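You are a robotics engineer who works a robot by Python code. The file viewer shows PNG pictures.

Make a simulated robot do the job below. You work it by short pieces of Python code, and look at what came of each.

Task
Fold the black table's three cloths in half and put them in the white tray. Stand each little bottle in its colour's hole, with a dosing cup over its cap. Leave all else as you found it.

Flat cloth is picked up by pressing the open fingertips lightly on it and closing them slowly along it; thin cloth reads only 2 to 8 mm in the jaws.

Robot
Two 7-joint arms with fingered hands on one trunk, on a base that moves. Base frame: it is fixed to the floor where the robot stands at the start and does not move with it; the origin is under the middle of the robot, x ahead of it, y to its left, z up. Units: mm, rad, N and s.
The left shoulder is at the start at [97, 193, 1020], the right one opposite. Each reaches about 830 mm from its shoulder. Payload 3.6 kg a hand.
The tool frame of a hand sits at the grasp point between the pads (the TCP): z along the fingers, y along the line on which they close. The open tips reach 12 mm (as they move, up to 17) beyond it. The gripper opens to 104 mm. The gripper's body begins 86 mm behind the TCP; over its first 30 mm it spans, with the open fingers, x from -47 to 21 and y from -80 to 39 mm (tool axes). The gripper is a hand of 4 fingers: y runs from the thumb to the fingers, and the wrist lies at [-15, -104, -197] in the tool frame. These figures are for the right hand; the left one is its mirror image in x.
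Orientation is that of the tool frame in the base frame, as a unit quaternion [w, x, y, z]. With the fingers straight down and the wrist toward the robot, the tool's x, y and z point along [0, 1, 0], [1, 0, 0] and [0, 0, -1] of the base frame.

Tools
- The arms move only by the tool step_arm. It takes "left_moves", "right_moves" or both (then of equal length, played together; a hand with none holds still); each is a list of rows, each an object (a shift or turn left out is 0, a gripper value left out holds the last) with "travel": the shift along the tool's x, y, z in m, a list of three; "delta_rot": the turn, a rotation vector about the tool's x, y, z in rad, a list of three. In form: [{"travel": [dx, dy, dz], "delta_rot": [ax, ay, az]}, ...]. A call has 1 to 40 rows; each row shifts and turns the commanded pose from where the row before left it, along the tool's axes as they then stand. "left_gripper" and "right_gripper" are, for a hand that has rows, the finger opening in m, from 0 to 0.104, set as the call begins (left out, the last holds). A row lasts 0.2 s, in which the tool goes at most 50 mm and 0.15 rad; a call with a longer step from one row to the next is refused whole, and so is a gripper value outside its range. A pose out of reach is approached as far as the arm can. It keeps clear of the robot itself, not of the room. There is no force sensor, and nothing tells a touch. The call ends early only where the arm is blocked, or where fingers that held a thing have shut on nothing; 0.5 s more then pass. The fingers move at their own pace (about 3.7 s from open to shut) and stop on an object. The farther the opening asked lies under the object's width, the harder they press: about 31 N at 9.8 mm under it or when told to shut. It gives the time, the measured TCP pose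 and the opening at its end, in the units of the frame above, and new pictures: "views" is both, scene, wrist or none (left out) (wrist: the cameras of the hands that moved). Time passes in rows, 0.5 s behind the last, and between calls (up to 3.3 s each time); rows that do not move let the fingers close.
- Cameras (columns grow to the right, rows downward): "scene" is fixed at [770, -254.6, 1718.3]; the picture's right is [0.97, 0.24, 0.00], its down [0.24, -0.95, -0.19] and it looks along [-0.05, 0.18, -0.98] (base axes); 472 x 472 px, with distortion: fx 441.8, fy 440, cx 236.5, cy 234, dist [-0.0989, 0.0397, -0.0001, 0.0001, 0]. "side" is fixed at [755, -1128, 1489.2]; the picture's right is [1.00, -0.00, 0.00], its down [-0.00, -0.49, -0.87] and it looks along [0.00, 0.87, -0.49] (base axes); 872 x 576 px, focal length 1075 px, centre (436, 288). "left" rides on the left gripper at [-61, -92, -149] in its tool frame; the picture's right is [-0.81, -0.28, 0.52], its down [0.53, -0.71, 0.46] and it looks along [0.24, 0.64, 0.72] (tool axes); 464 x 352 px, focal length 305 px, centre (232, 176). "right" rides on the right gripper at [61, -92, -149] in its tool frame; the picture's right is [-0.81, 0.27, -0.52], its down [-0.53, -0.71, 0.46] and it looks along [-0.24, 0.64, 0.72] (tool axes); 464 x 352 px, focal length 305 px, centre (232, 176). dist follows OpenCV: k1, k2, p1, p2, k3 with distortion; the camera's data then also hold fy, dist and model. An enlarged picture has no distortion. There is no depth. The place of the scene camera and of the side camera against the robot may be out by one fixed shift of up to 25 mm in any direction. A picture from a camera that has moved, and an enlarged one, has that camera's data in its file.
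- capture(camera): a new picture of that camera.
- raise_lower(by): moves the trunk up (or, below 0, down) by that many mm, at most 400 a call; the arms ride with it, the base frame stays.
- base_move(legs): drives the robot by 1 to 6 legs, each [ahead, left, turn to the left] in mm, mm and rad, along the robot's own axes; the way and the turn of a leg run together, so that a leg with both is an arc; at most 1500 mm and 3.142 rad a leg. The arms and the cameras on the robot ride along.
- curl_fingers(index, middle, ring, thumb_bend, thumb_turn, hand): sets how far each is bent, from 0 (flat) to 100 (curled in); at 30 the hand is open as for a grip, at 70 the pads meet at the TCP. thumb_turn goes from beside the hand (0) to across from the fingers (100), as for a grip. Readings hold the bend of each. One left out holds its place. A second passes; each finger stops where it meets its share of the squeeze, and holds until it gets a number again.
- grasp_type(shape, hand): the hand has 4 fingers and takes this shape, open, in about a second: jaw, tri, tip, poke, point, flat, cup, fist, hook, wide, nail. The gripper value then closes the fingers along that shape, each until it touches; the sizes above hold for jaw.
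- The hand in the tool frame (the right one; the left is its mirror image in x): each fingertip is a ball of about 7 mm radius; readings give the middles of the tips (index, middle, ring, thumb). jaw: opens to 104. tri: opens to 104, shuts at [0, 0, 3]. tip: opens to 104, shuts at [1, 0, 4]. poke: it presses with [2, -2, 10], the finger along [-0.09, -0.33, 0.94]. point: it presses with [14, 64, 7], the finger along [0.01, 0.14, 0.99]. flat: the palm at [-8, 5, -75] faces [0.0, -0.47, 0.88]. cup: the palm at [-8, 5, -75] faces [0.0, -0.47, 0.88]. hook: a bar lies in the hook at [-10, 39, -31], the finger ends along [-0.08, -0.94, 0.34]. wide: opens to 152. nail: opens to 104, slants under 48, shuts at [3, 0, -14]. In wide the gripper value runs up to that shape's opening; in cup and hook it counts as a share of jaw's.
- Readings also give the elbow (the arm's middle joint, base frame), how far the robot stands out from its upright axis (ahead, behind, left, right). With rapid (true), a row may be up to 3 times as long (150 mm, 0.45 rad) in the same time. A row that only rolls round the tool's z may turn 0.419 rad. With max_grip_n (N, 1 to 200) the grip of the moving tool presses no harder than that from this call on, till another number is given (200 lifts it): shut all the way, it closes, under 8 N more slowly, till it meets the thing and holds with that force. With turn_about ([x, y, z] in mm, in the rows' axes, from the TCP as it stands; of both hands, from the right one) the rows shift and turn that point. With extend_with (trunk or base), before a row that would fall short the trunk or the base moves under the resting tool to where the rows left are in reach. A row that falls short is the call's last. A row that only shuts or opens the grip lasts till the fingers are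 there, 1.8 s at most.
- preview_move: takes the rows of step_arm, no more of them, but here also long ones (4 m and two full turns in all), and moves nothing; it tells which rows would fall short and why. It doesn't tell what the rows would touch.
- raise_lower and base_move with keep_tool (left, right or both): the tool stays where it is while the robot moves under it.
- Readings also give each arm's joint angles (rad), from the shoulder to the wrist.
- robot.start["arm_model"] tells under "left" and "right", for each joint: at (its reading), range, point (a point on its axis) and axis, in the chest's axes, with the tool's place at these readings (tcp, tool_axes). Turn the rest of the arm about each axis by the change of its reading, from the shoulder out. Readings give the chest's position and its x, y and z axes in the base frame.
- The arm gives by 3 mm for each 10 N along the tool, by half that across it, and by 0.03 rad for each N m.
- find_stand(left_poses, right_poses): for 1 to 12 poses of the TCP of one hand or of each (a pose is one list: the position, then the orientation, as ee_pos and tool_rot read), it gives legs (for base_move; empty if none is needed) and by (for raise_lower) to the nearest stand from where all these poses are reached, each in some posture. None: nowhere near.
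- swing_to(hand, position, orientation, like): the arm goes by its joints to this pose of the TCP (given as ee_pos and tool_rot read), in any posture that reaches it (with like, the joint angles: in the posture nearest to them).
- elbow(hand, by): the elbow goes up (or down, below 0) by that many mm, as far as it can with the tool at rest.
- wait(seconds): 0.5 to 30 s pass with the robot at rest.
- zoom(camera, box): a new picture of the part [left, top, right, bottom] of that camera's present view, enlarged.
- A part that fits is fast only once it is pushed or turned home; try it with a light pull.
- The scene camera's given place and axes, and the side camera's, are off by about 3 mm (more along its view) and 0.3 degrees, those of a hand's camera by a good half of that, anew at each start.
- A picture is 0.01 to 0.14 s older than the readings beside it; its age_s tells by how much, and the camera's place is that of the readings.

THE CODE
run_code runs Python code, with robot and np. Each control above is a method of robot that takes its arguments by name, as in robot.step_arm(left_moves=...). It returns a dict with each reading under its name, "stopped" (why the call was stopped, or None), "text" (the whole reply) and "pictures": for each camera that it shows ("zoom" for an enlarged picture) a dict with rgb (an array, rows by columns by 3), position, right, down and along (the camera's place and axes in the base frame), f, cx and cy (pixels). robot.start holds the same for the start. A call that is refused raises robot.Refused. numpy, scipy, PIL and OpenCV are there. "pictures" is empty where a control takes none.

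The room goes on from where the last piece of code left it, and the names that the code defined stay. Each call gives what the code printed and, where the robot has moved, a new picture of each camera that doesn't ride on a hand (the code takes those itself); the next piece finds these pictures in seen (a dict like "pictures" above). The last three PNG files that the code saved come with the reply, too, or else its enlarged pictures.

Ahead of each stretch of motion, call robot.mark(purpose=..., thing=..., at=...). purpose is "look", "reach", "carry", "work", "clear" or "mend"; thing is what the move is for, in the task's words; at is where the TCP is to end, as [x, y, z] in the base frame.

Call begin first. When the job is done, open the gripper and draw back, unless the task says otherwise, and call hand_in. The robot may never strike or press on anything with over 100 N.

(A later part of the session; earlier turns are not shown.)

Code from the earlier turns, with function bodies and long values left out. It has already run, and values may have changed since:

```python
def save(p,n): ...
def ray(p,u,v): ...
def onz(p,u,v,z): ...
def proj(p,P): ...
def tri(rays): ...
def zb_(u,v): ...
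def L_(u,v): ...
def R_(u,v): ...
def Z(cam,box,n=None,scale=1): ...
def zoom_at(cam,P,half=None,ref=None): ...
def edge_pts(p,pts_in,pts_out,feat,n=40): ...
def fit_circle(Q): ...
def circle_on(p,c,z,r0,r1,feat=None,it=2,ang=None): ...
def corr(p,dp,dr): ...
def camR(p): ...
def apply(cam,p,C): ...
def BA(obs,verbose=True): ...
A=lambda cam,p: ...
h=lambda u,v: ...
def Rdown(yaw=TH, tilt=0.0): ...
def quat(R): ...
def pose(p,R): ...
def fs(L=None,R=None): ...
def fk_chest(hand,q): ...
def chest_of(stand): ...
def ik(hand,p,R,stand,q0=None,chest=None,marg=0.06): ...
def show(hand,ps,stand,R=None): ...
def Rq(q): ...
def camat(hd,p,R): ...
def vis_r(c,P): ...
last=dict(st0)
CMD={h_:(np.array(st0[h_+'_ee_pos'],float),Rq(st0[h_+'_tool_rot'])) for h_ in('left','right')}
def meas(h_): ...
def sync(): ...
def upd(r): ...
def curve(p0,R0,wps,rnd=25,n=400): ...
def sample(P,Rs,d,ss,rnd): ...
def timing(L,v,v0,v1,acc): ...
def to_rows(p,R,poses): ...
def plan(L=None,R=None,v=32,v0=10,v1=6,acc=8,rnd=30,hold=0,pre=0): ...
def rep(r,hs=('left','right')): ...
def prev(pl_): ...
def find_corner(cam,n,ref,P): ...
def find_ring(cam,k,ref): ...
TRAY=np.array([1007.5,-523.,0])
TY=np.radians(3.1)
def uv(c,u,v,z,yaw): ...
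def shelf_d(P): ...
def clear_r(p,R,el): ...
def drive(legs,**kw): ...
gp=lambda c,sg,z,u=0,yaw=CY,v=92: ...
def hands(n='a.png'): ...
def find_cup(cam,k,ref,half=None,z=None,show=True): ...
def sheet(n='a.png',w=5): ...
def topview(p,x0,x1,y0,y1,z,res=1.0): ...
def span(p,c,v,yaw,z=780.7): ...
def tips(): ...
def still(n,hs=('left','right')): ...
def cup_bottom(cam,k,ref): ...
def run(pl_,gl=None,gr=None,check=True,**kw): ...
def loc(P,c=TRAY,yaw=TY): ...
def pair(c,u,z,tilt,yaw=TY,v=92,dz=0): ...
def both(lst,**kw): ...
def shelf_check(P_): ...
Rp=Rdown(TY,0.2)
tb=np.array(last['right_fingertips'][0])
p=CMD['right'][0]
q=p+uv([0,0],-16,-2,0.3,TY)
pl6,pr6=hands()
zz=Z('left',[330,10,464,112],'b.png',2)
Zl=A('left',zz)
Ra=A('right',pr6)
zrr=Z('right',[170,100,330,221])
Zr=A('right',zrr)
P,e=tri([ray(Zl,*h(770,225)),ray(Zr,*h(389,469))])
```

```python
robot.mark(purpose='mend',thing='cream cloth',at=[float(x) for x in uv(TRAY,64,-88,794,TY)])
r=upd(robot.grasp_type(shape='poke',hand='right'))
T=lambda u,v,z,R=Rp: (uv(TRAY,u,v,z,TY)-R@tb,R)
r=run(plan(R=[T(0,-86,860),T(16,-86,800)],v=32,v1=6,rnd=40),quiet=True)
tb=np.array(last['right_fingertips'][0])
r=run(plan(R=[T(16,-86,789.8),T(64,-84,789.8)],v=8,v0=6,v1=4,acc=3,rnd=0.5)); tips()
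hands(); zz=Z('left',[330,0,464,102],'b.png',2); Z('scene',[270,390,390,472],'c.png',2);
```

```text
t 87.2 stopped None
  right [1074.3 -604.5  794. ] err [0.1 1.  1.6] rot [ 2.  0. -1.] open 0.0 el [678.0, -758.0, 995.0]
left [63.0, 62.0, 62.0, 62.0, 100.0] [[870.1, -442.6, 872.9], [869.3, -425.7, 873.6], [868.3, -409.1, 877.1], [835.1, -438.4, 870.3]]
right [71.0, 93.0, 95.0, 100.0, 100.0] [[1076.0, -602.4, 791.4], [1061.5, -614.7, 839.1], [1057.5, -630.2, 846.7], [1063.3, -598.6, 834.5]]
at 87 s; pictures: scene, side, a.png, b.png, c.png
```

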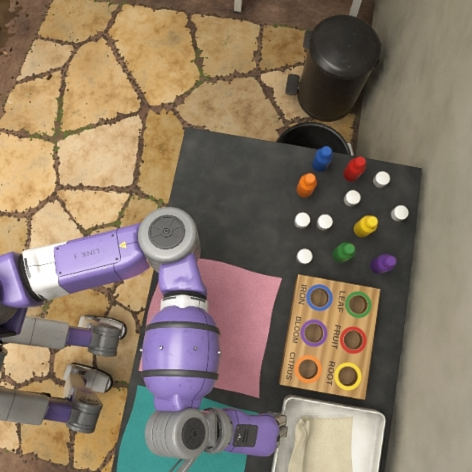

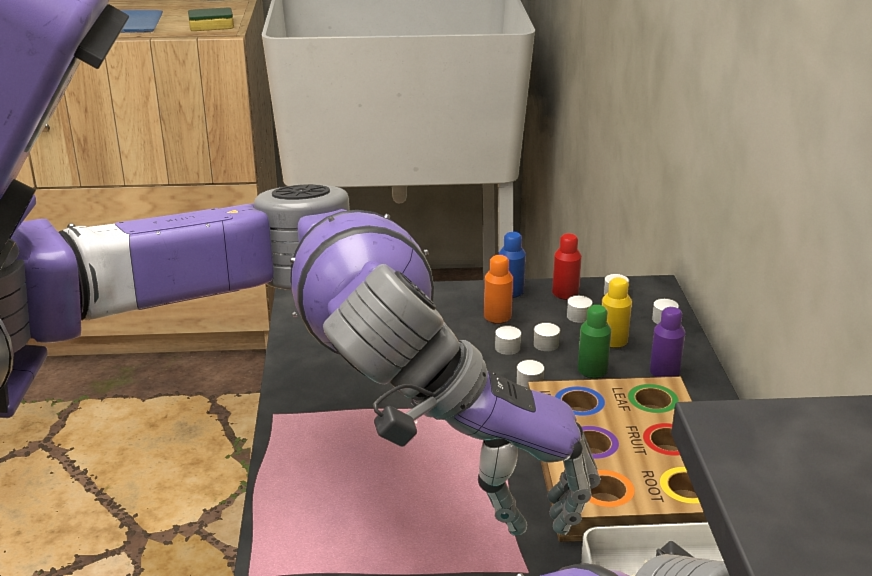

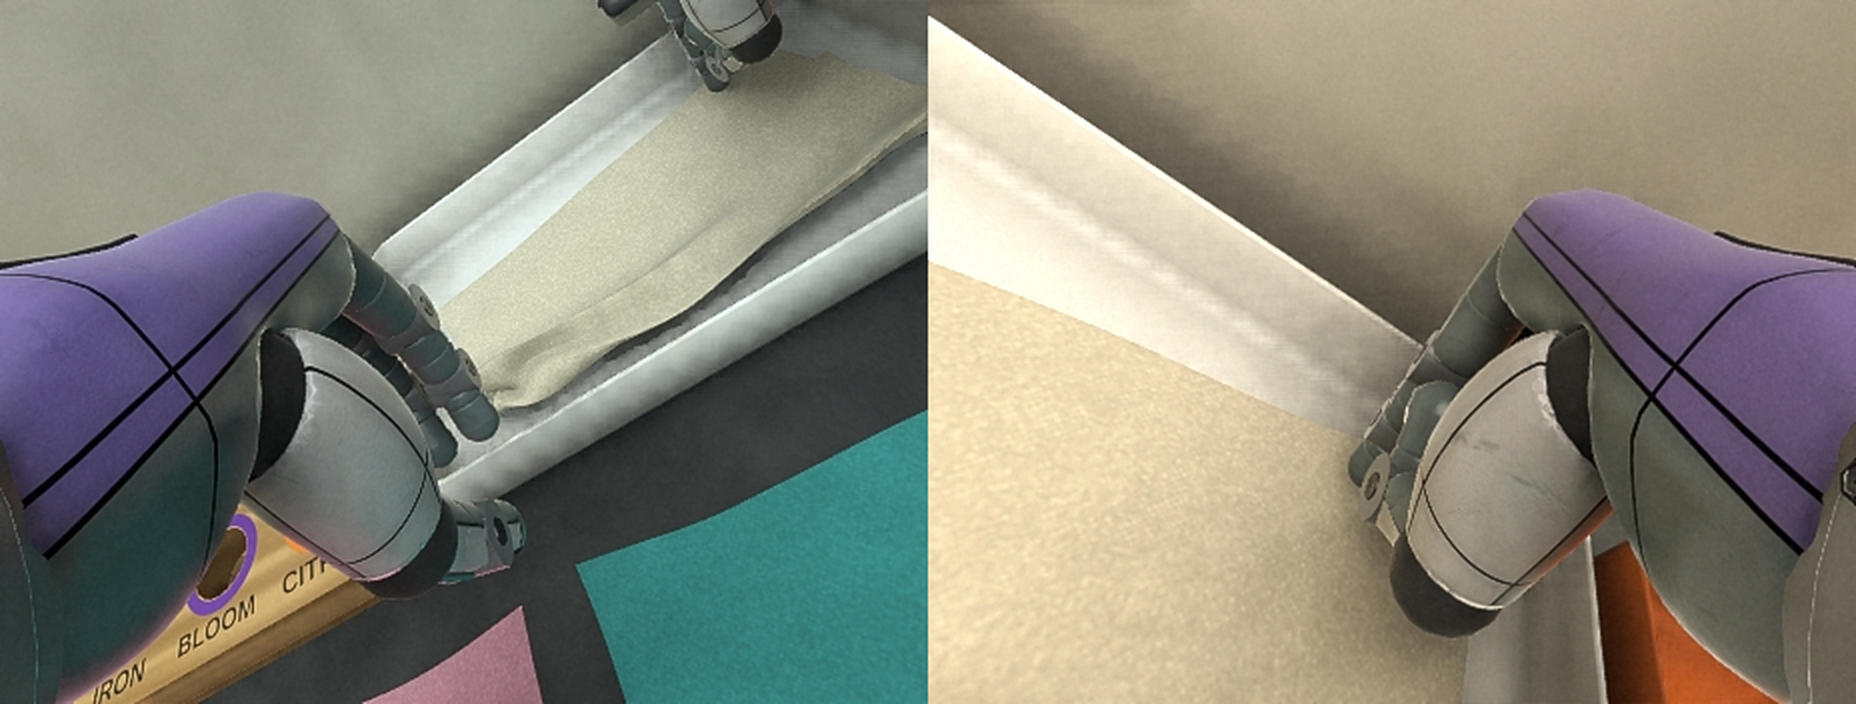

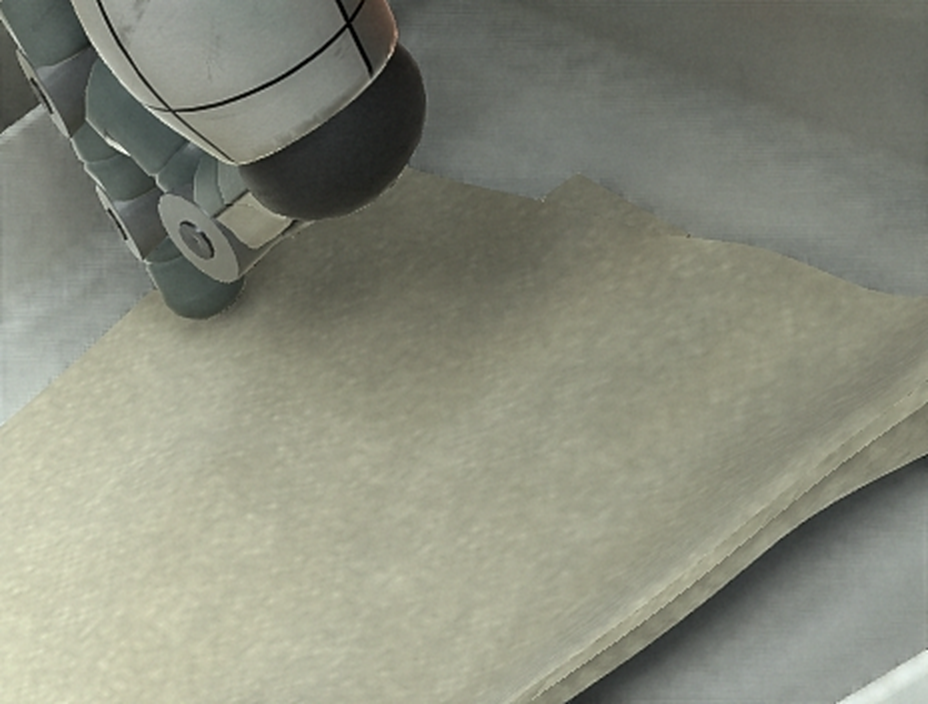

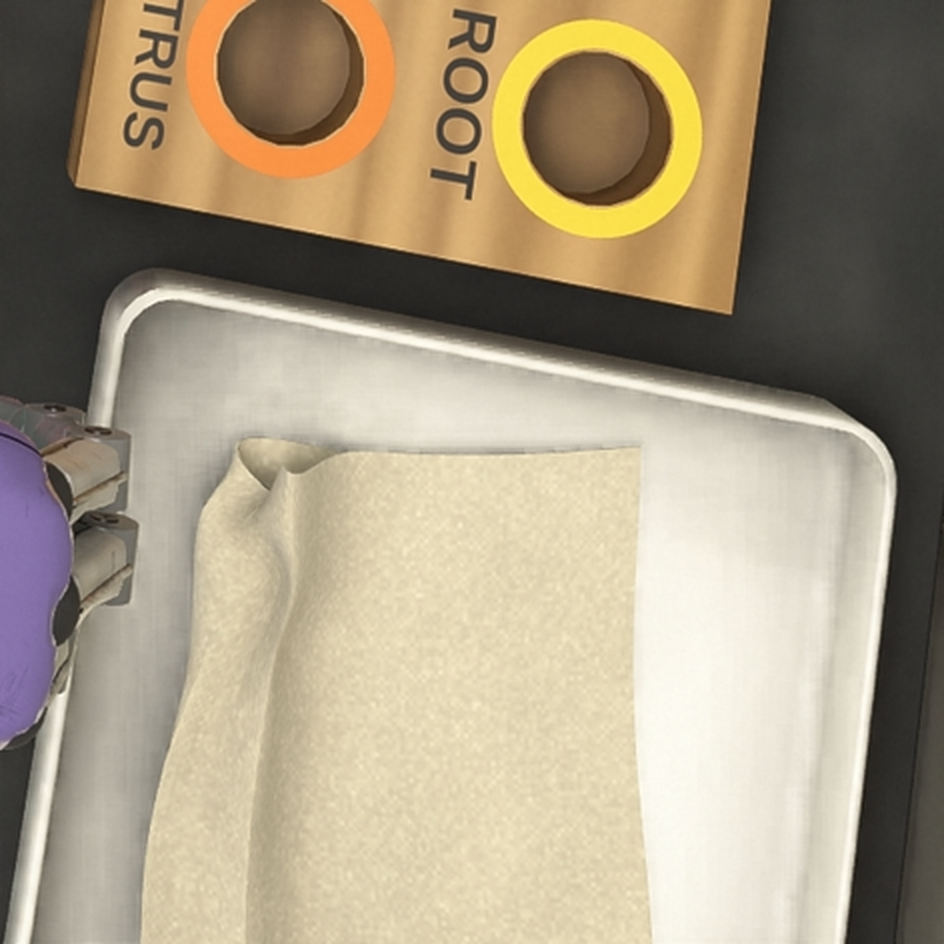

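```python
Zl=A('left',zz); print('lower corner',loc(onz(Zl,*h(581,176),786)))
robot.mark(purpose='mend',thing='cream cloth',at=[float(x) for x in uv(TRAY,-15,-80,795,TY)])
r=run(plan(R=[T(62,-84,806),T(4,-80,806),T(2,-80,791.4)],v=16,v0=8,v1=3,acc=5,rnd=8)); tips()
zz=Z('left',[330,0,464,102],'c.png',2)
r=run(plan(R=[T(-14,-80,791.4)],v=5,v0=4,v1=4,acc=3)); tips()
hands(); zz=Z('left',[330,0,464,102],'b.png',2)
```

```text
lower corner [  36.1 -126.8]
t 89.0 stopped None
  right [1011.8 -603.9  794.6] err [-0.3  1.   0.6] rot [ 2.  0. -1.] open 0.0 el [660.0, -822.0, 1000.0]
left [63.0, 62.0, 62.0, 62.0, 100.0] [[870.3, -442.6, 872.8], [869.5, -425.7, 873.5], [868.5, -409.1, 877.0], [835.3, -438.4, 870.2]]
right [71.0, 93.0, 95.0, 100.0, 100.0] [[1013.5, -601.8, 792.0], [999.0, -614.1, 839.7], [995.0, -629.6, 847.3], [1000.8, -598.0, 835.1]]
t 90.3 stopped None
  right [ 995.7 -604.3  794.8] err [-0.4  1.4  0.8] rot [ 2.  0. -1.] open 0.0 el [655.0, -834.0, 1000.0]
left [63.0, 62.0, 62.0, 62.0, 100.0] [[870.3, -442.6, 872.8], [869.5, -425.7, 873.5], [868.5, -409.1, 877.0], [835.3, -438.4, 870.2]]
right [71.0, 93.0, 95.0, 100.0, 100.0] [[995.3, -601.0, 793.0], [982.9, -614.5, 839.9], [978.9, -630.0, 847.5], [984.1, -598.9, 834.4]]
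at 90 s; pictures: scene, side, c.png, a.png, b.png
```

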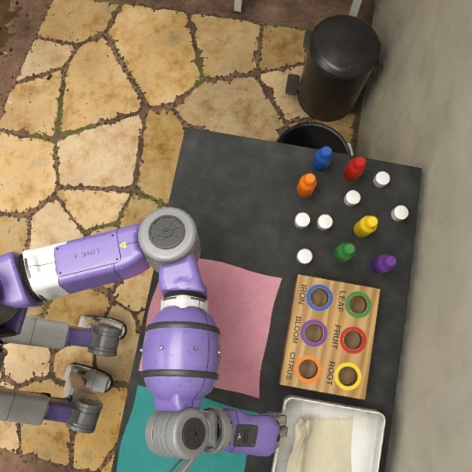

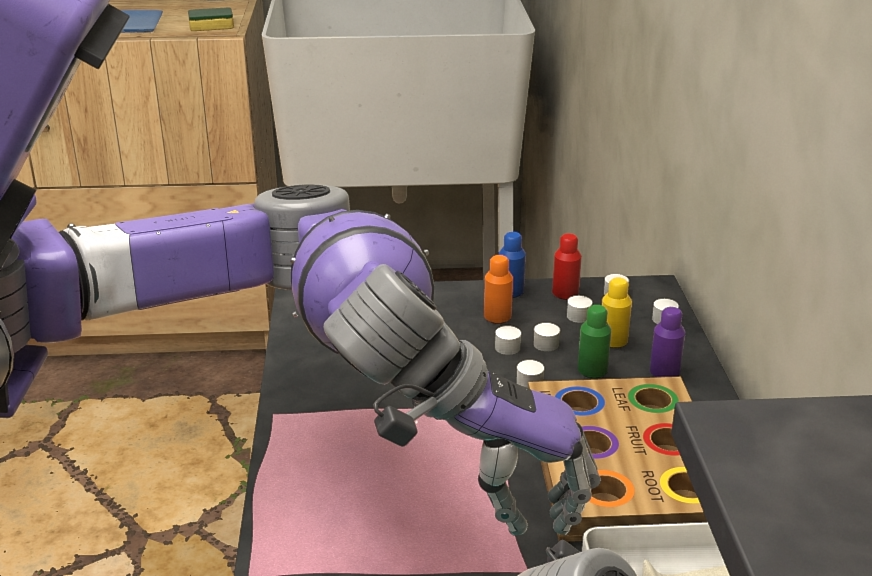

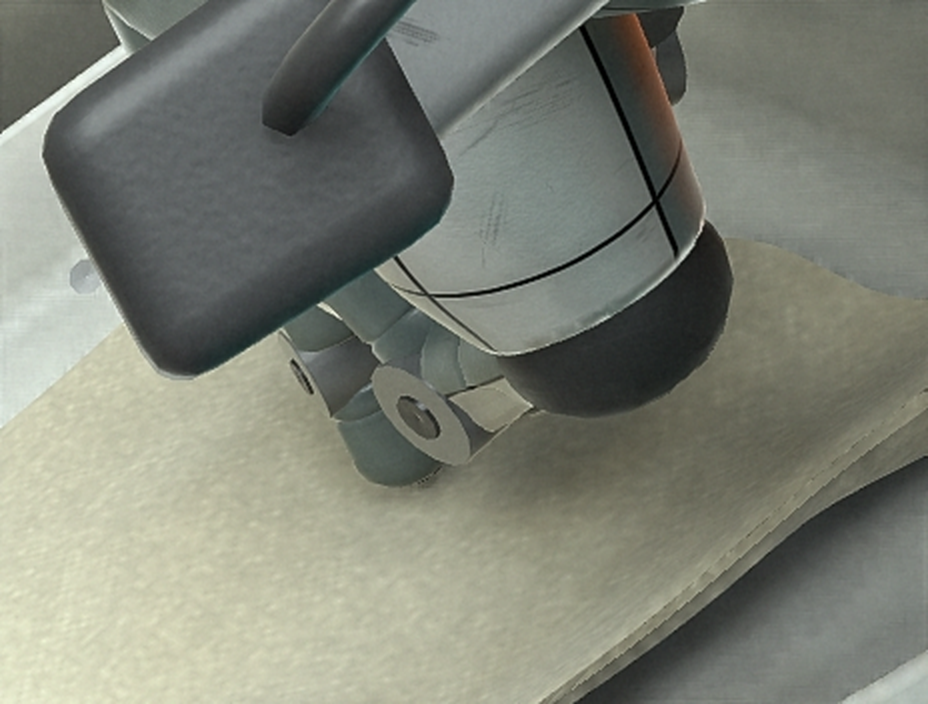

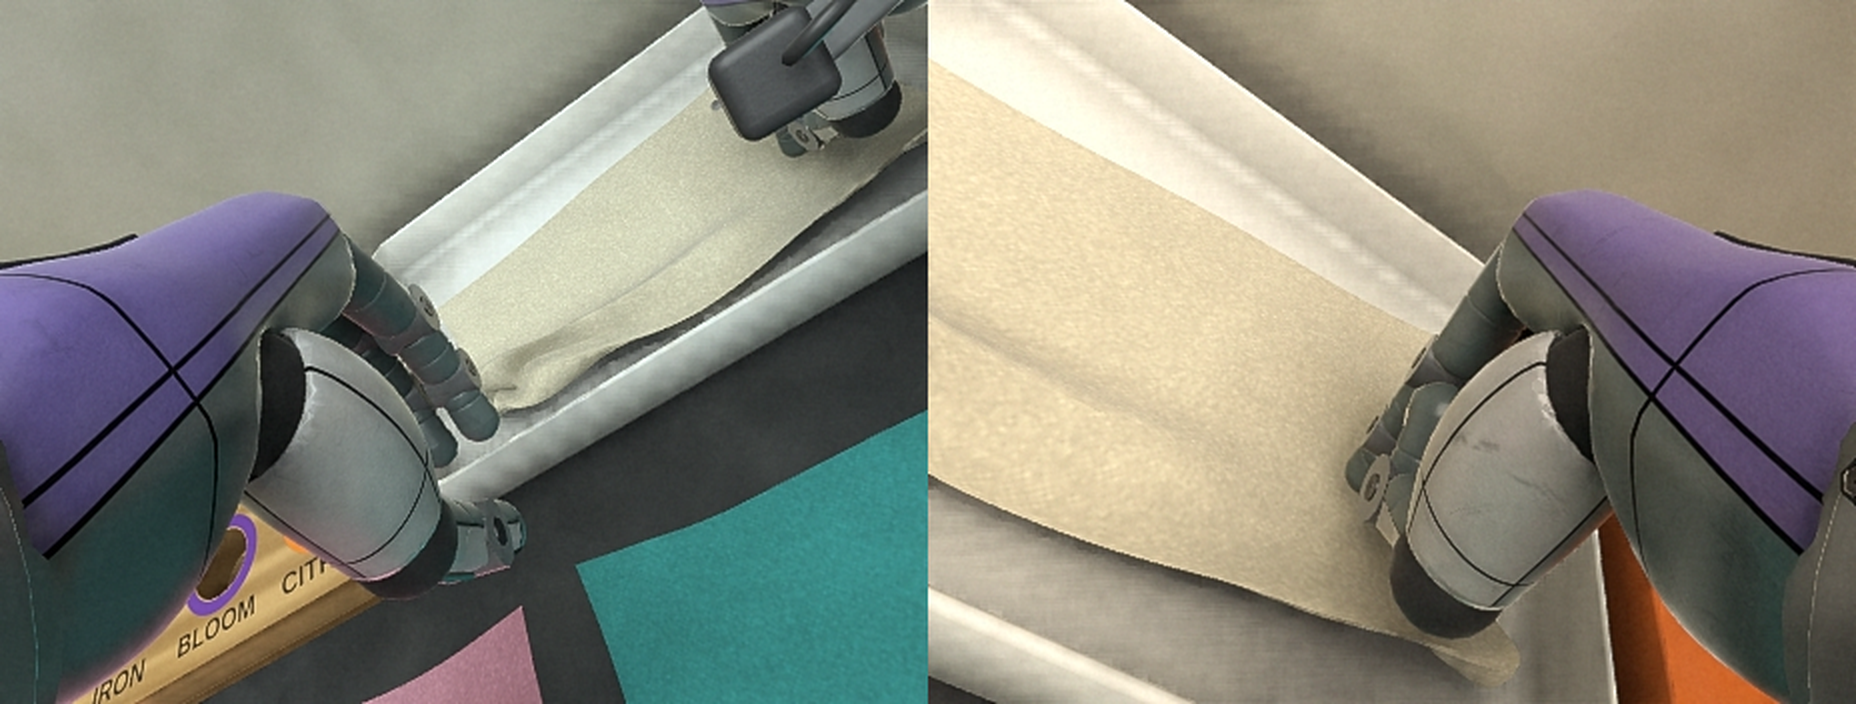

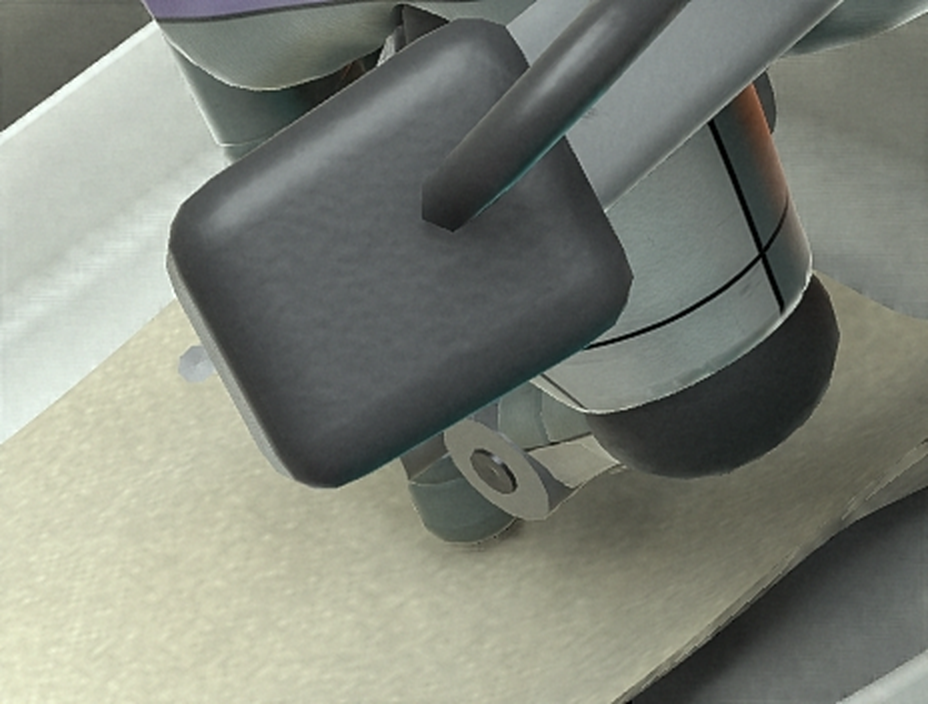

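```python
z0=Z('right',[190,270,310,352],'c.png',2)
r=run(plan(R=[T(-15,-80,790.0),T(-34,-80,790.0)],v=5,v0=2,v1=4,acc=3,rnd=0.3)); tips()
hands(); zz=Z('right',[190,270,310,352],'b.png',2)
```

```text
t 92.0 stopped None
  right [ 976.2 -605.6  794.1] err [0.1 1.2 1.5] rot [ 0. -1. -1.] open 0.0 el [649.0, -847.0, 1000.0]
left [63.0, 62.0, 62.0, 62.0, 100.0] [[870.2, -442.5, 872.8], [869.4, -425.6, 873.5], [868.4, -409.0, 877.0], [835.2, -438.3, 870.2]]
right [71.0, 93.0, 95.0, 100.0, 100.0] [[977.6, -603.7, 791.4], [963.3, -615.7, 839.2], [959.3, -631.2, 846.8], [964.3, -599.0, 833.6]]
at 92 s; pictures: scene, side, c.png, a.png, b.png
```

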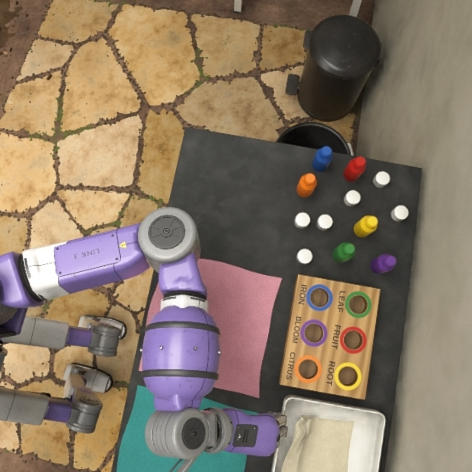

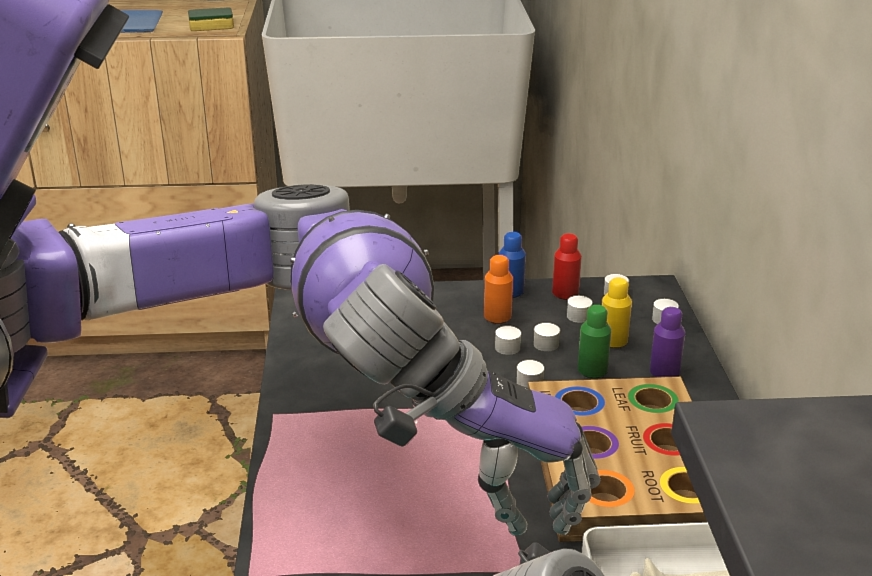

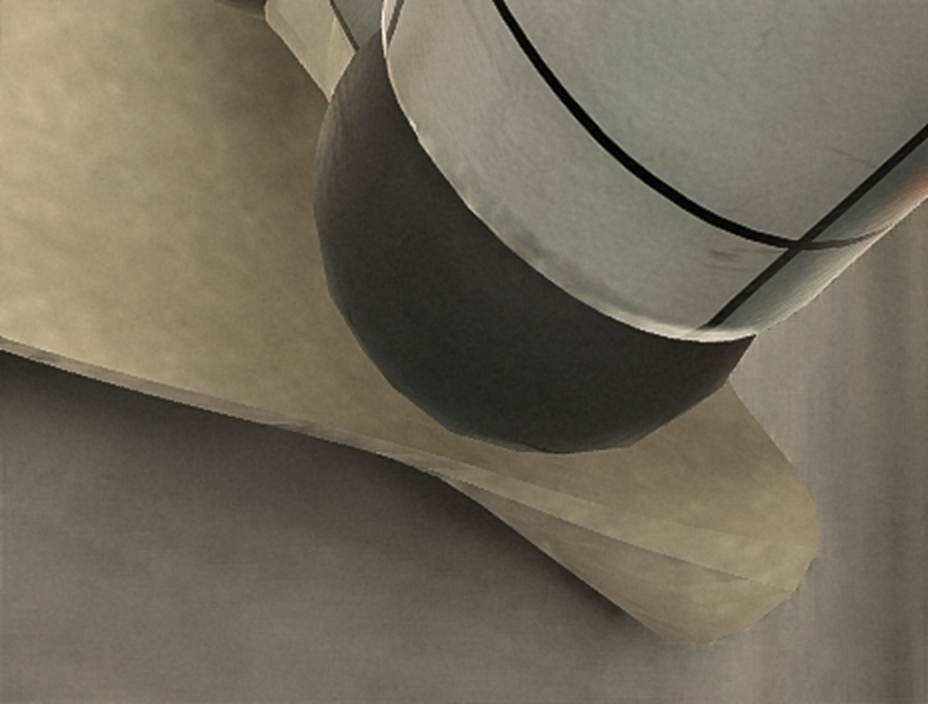

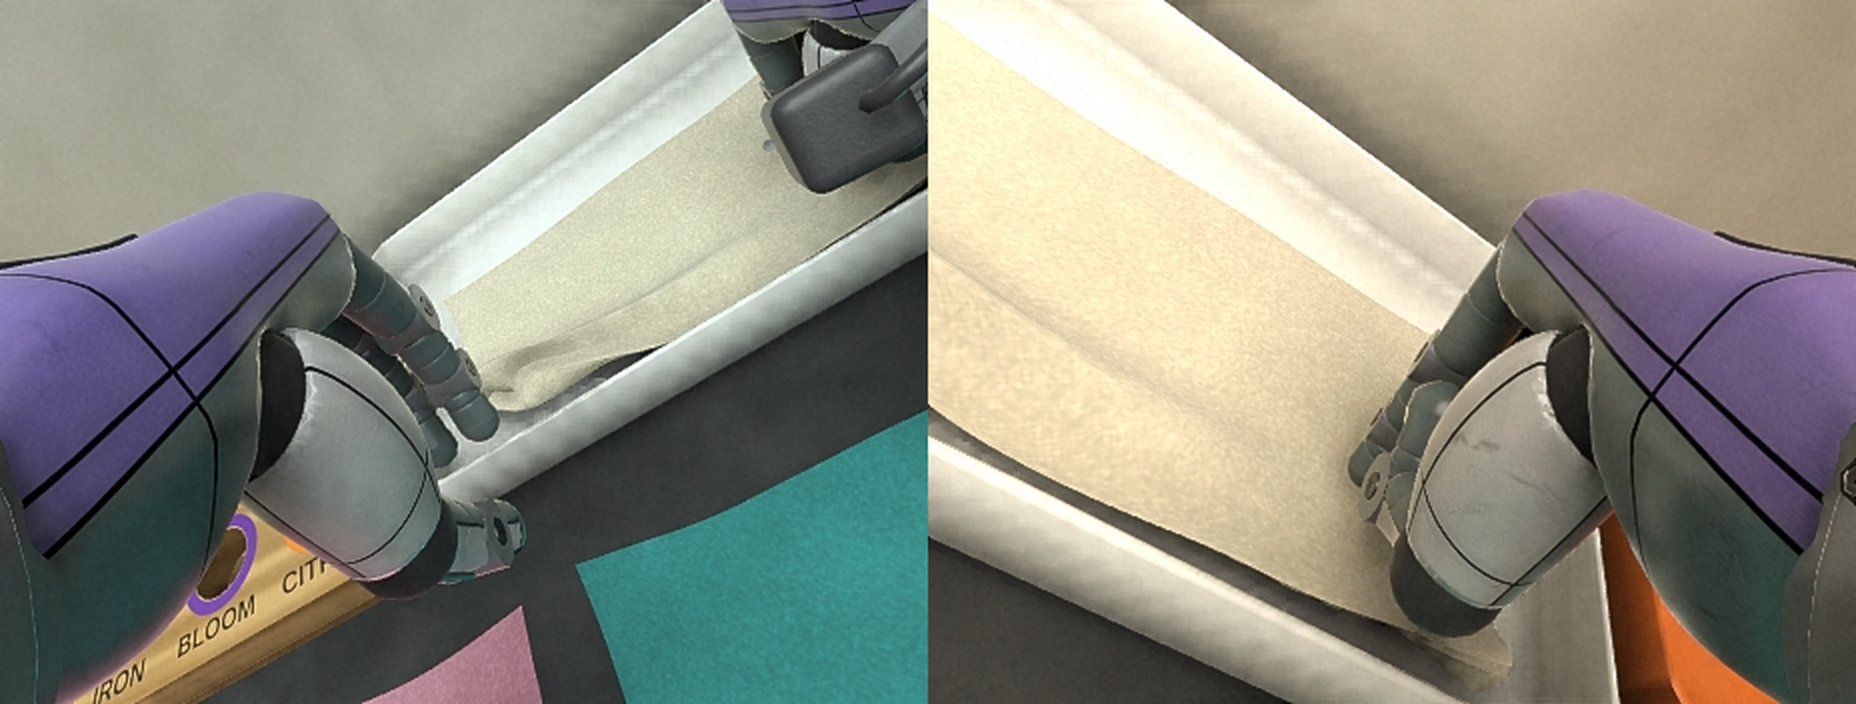

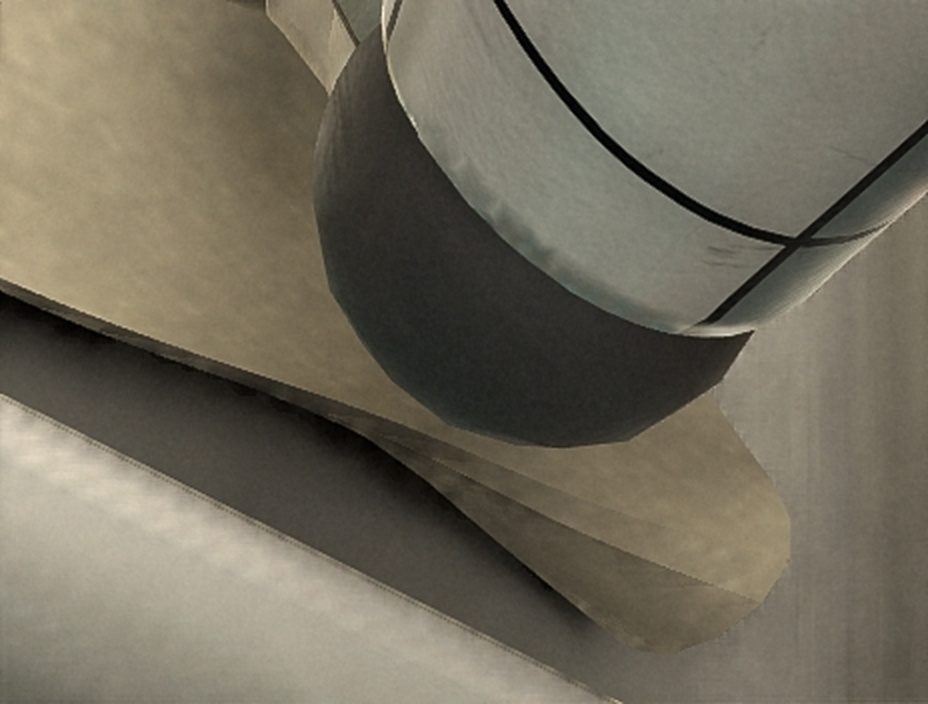

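```python
robot.mark(purpose='mend',thing='cream cloth',at=[float(x) for x in uv(TRAY,40,-20,795,TY)])
r=run(plan(R=[T(-32,-78,812),T(8,-22,812),T(10,-20,790.2)],v=18,v0=9,v1=3,acc=5,rnd=10),quiet=True)
r=run(plan(R=[T(38,-20,790.2)],v=8,v0=5,v1=5,acc=3)); tips()
r=run(plan(R=[T(36,-22,835),pair(TRAY,-50,865,0.02)[1]],v=26,v0=12,v1=8,rnd=25),quiet=True)
r=upd(robot.grasp_type(shape='jaw',hand='right'))
pl6,pr6=hands(); za=Z('scene',[270,390,390,472],'c.png',2)
```

```text
t 95.6 stopped None
  right [1044.2 -541.6  794.4] err [-0.6  1.4  1.6] rot [ 2.  0. -1.] open 0.0 el [679.0, -745.0, 996.0]
left [63.0, 62.0, 62.0, 62.0, 100.0] [[870.1, -442.7, 872.9], [869.3, -425.8, 873.6], [868.3, -409.2, 877.1], [835.1, -438.5, 870.3]]
right [71.0, 93.0, 95.0, 100.0, 100.0] [[1046.0, -539.4, 792.1], [1031.4, -551.8, 839.5], [1027.4, -567.3, 847.1], [1032.4, -535.1, 833.6]]
at 99 s; pictures: scene, side, a.png, c.png
```

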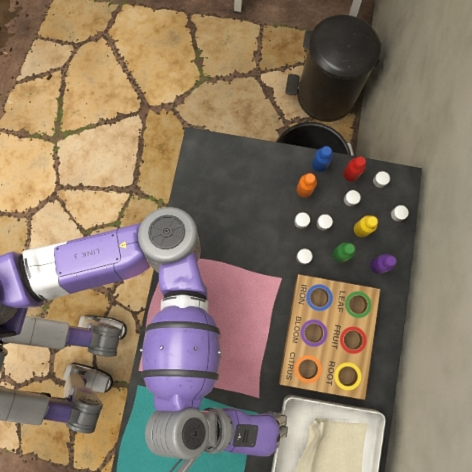

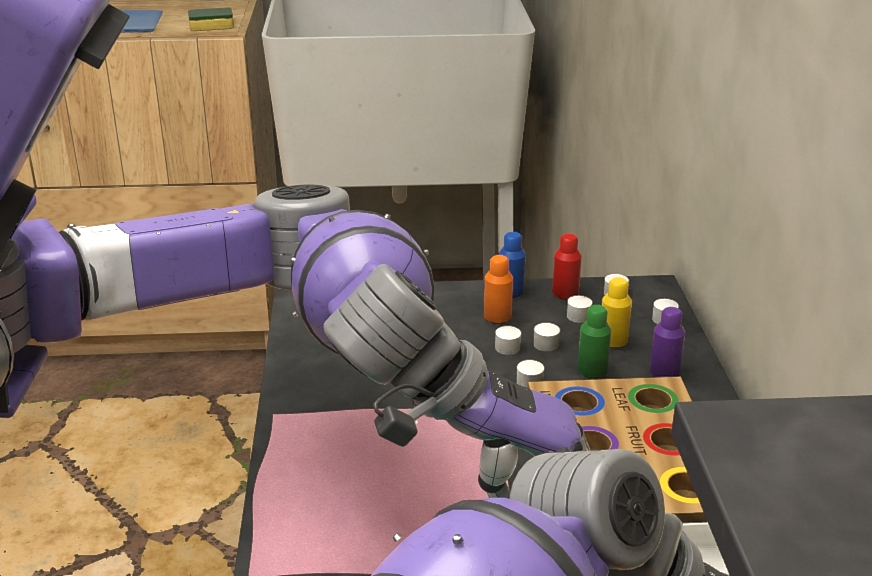

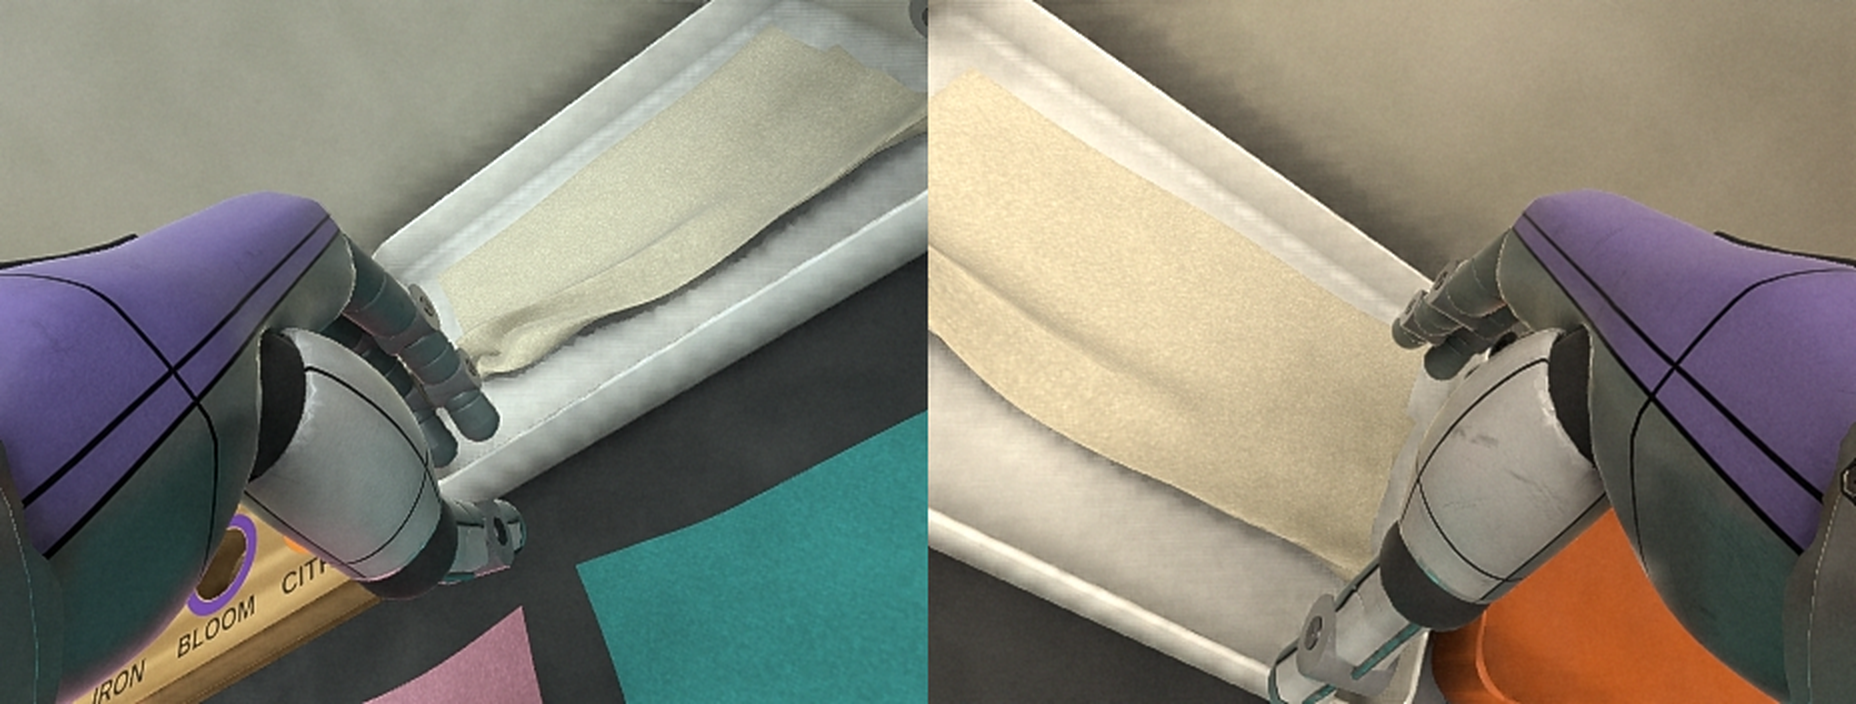

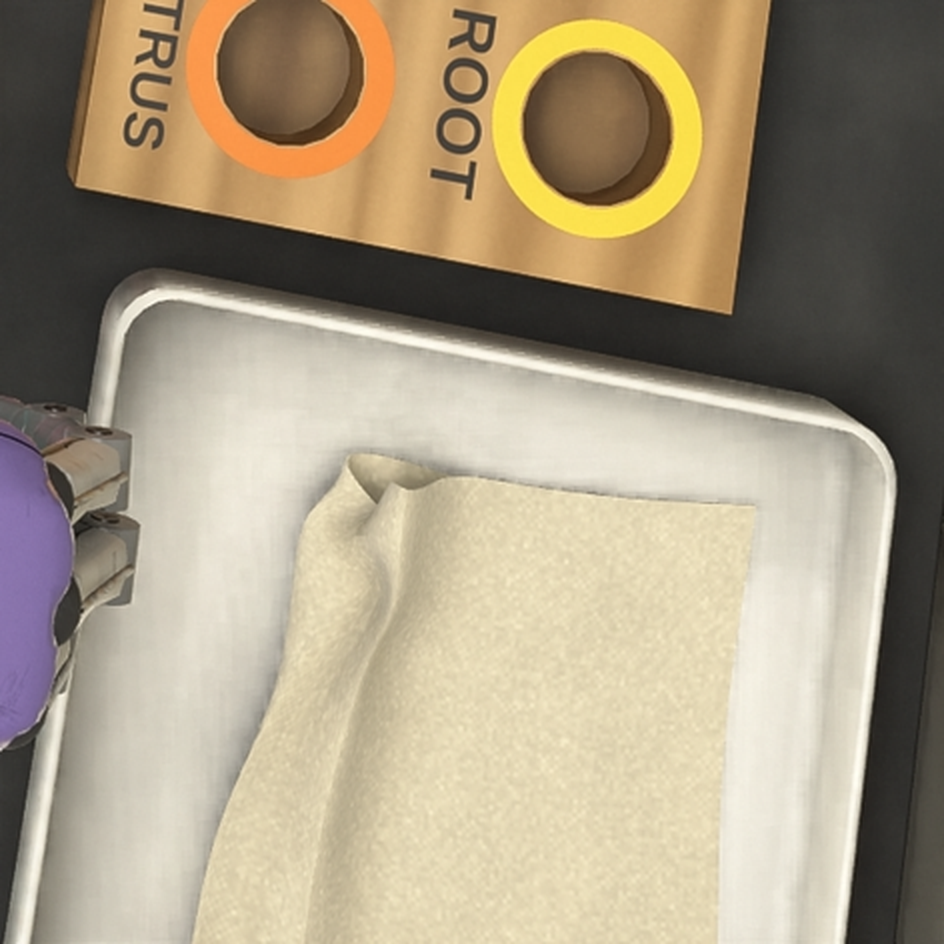

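```python
La=A('left',pl6);Ra=A('right',pr6);Sa=A('scene',za)
for z in (786,794,802):
    print(z,'R cam',[loc(onz(Ra,*h(u-928,v),z)) for u,v in [(1200,495),(1280,535),(1340,565),(1375,520)]])
    print('   L cam',[loc(onz(La,*h(u,v),z)) for u,v in [(760,243),(850,180),(905,145),(925,115)]])
    print('   scene',[loc(onz(Sa,*h(u,v),z)) for u,v in [(348,457),(303,525),(290,620),(240,780),(397,487),(390,600),(350,710),(755,507),(740,610)]])
```

```text
786 R cam [array([-48.2, -55.9]), array([-47.3, -90.8]), array([ -46.6, -118.8]), array([ -21.5, -127.5])]
   L cam [array([-53.2, -34.7]), array([-49.5, -79.7]), array([ -49.1, -104.6]), array([ -40.3, -120. ])]
   scene [array([-32.6, 113.3]), array([-41.6,  94.7]), array([-41.4,  71.3]), array([-48. ,  31.1]), array([-19. , 108.4]), array([-16.7,  80.9]), array([-22.9,  52.8]), array([ 73. , 120.8]), array([72.4, 95.3])]
794 R cam [array([-51.6, -55. ]), array([-50.7, -88.6]), array([ -50. , -115.6]), array([ -25.8, -124.1])]
   L cam [array([-60.3, -32.3]), array([-56.7, -75.8]), array([-56.3, -99.8]), array([ -47.9, -114.6])]
   scene [array([-34.2, 114.8]), array([-43.1,  96.3]), array([-42.9,  73.1]), array([-49.5,  33.3]), array([-20.7, 109.9]), array([-18.4,  82.6]), array([-24.6,  54.8]), array([ 70.5, 122.2]), array([69.9, 96.9])]
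802 R cam [array([-55. , -54.1]), array([-54.1, -86.4]), array([ -53.4, -112.4]), array([ -30.1, -120.6])]
   L cam [array([-67.3, -29.9]), array([-63.9, -71.8]), array([-63.5, -95. ]), array([ -55.4, -109.2])]
   scene [array([-35.8, 116.3]), array([-44.6,  98. ]), array([-44.4,  75. ]), array([-51. ,  35.5]), array([-22.4, 111.5]), array([-20.2,  84.4]), array([-26.3,  56.8]), array([ 68. , 123.7]), array([67.4, 98.6])]
at 99 s; pictures: none, as the robot has not moved
```

```python
R0_=Rdown(TY,0.0)
robot.mark(purpose='reach',thing='cream cloth',at=[float(x) for x in uv(TRAY,-27,85,798,TY)])
gL=lambda u,z:(uv(TRAY,u,85,z,TY),R0_); gR=lambda u,z:(uv(TRAY,u,-92,z,TY),R0_)
P_=plan(L=[gL(-35,855),gL(-27,820),gL(-27,797.6)],R=[gR(-46,860),gR(-44,835),gR(-44,797.8)],v=18,v0=10,v1=3,acc=4,rnd=20); print(len(P_['left']))
r=run(P_,gl=42,gr=34); tips(); hands();
```

```text
13
t 102.4 stopped None
  left [ 975.9 -438.4  798. ] err [-0.   1.2  0.4] rot [ 0.  0. -0.] open 41.0 el [664.0, -227.0, 977.0]
  right [ 968.3 -616.1  798.1] err [-0.2  1.1  0.3] rot [-4.  1. -3.] open 34.9 el [656.0, -835.0, 1013.0]
left [55.0, 54.0, 54.0, 55.0, 100.0] [[1003.3, -442.3, 793.5], [1003.1, -426.6, 793.6], [1002.3, -410.0, 798.7], [947.4, -439.6, 794.6]]
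right [57.0, 57.0, 57.0, 56.0, 100.0] [[991.2, -608.5, 794.3], [993.6, -625.2, 793.8], [993.8, -643.3, 798.1], [943.2, -617.9, 794.6]]
at 102 s; pictures: scene, side, a.png
```

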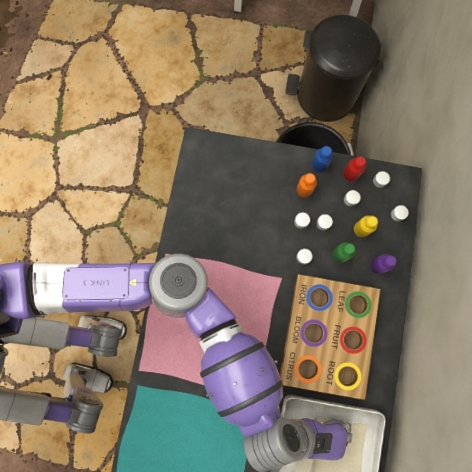

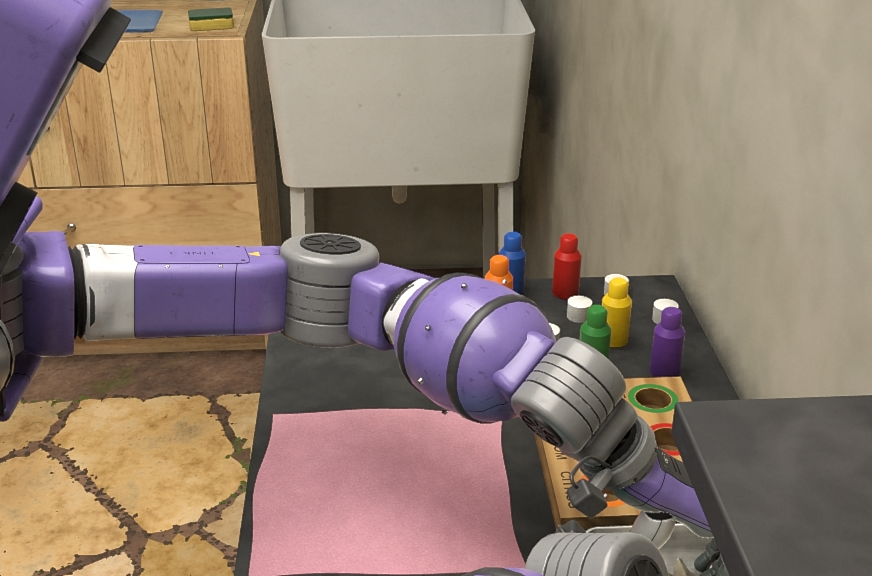

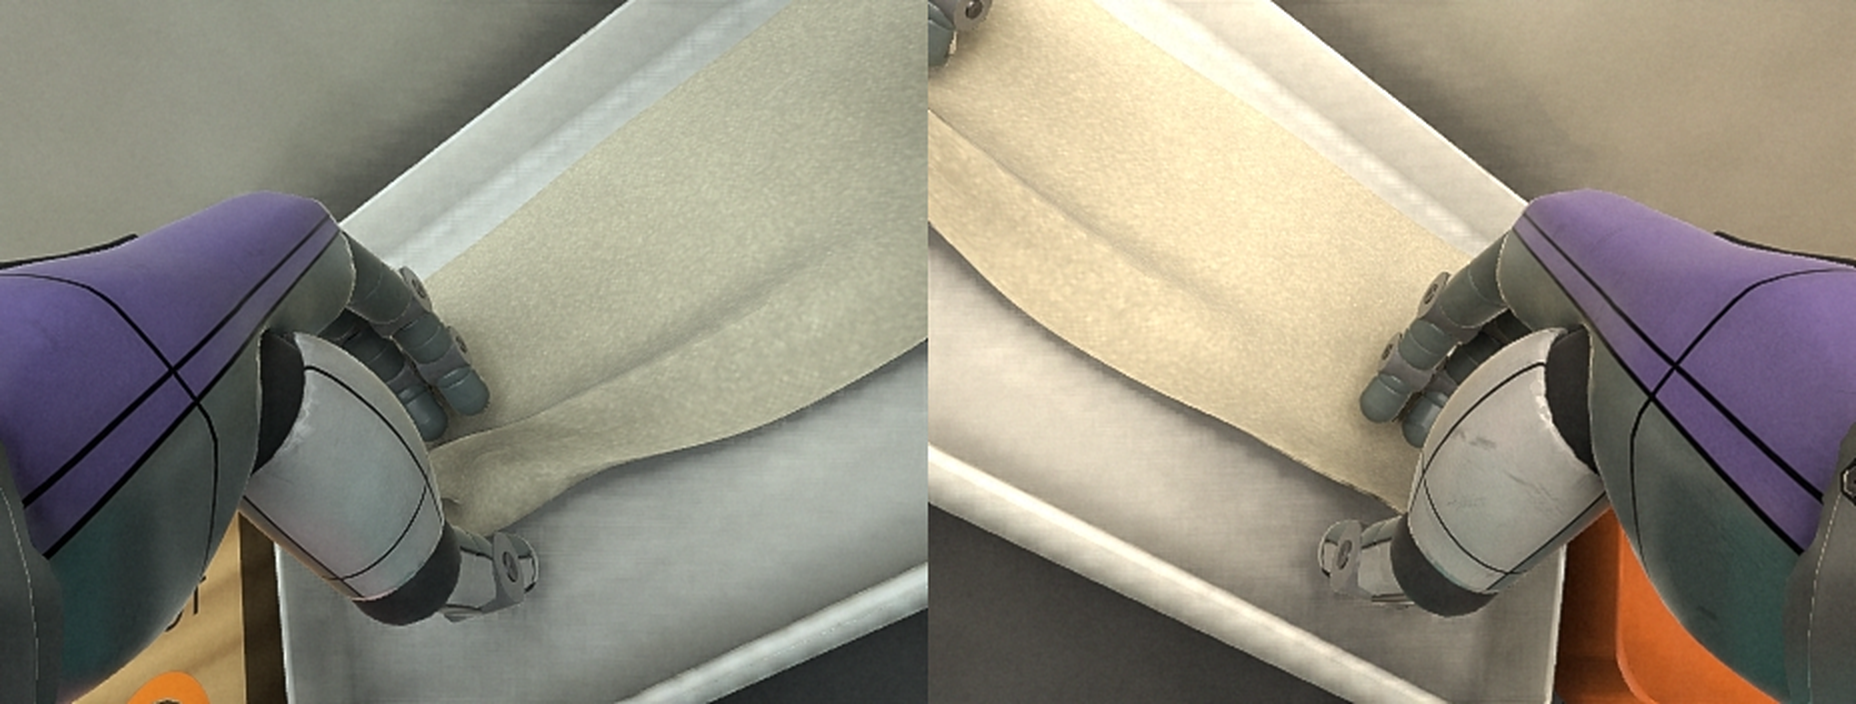

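```python
robot.mark(purpose='work',thing='cream cloth',at=[float(x) for x in CMD['left'][0]])
R3_=Rdown(TY,0.03)
r=run({'left':[(CMD['left'][0]+[0,0,-0.5],R3_)]*9,'right':[(CMD['right'][0]+[0,0,-0.8],R3_)]*9},gl=0,gr=0,max_grip_n=7.9); tips(); hands();
Z('left',[195,190,315,281],'b.png',2); Z('right',[150,190,270,281],'c.png',2);
```

```text
t 105.3 stopped None
  left [ 975.3 -438.6  798.4] err [-0.6  1.   1.3] rot [-5.  3. -0.] open 0.0 el [662.0, -223.0, 975.0]
  right [ 968.4 -616.8  797.7] err [-0.1  0.4  0.7] rot [2. 2. 5.] open 0.0 el [653.0, -841.0, 1011.0]
left [69.0, 71.0, 71.0, 70.0, 100.0] [[981.2, -444.9, 792.6], [975.8, -426.6, 793.1], [973.7, -411.5, 797.8], [965.1, -439.1, 794.2]]
right [70.0, 71.0, 72.0, 70.0, 100.0] [[970.4, -608.4, 793.6], [970.0, -627.6, 793.8], [970.5, -644.2, 797.6], [958.5, -616.4, 794.1]]
at 105 s; pictures: scene, side, a.png, b.png, c.png
```

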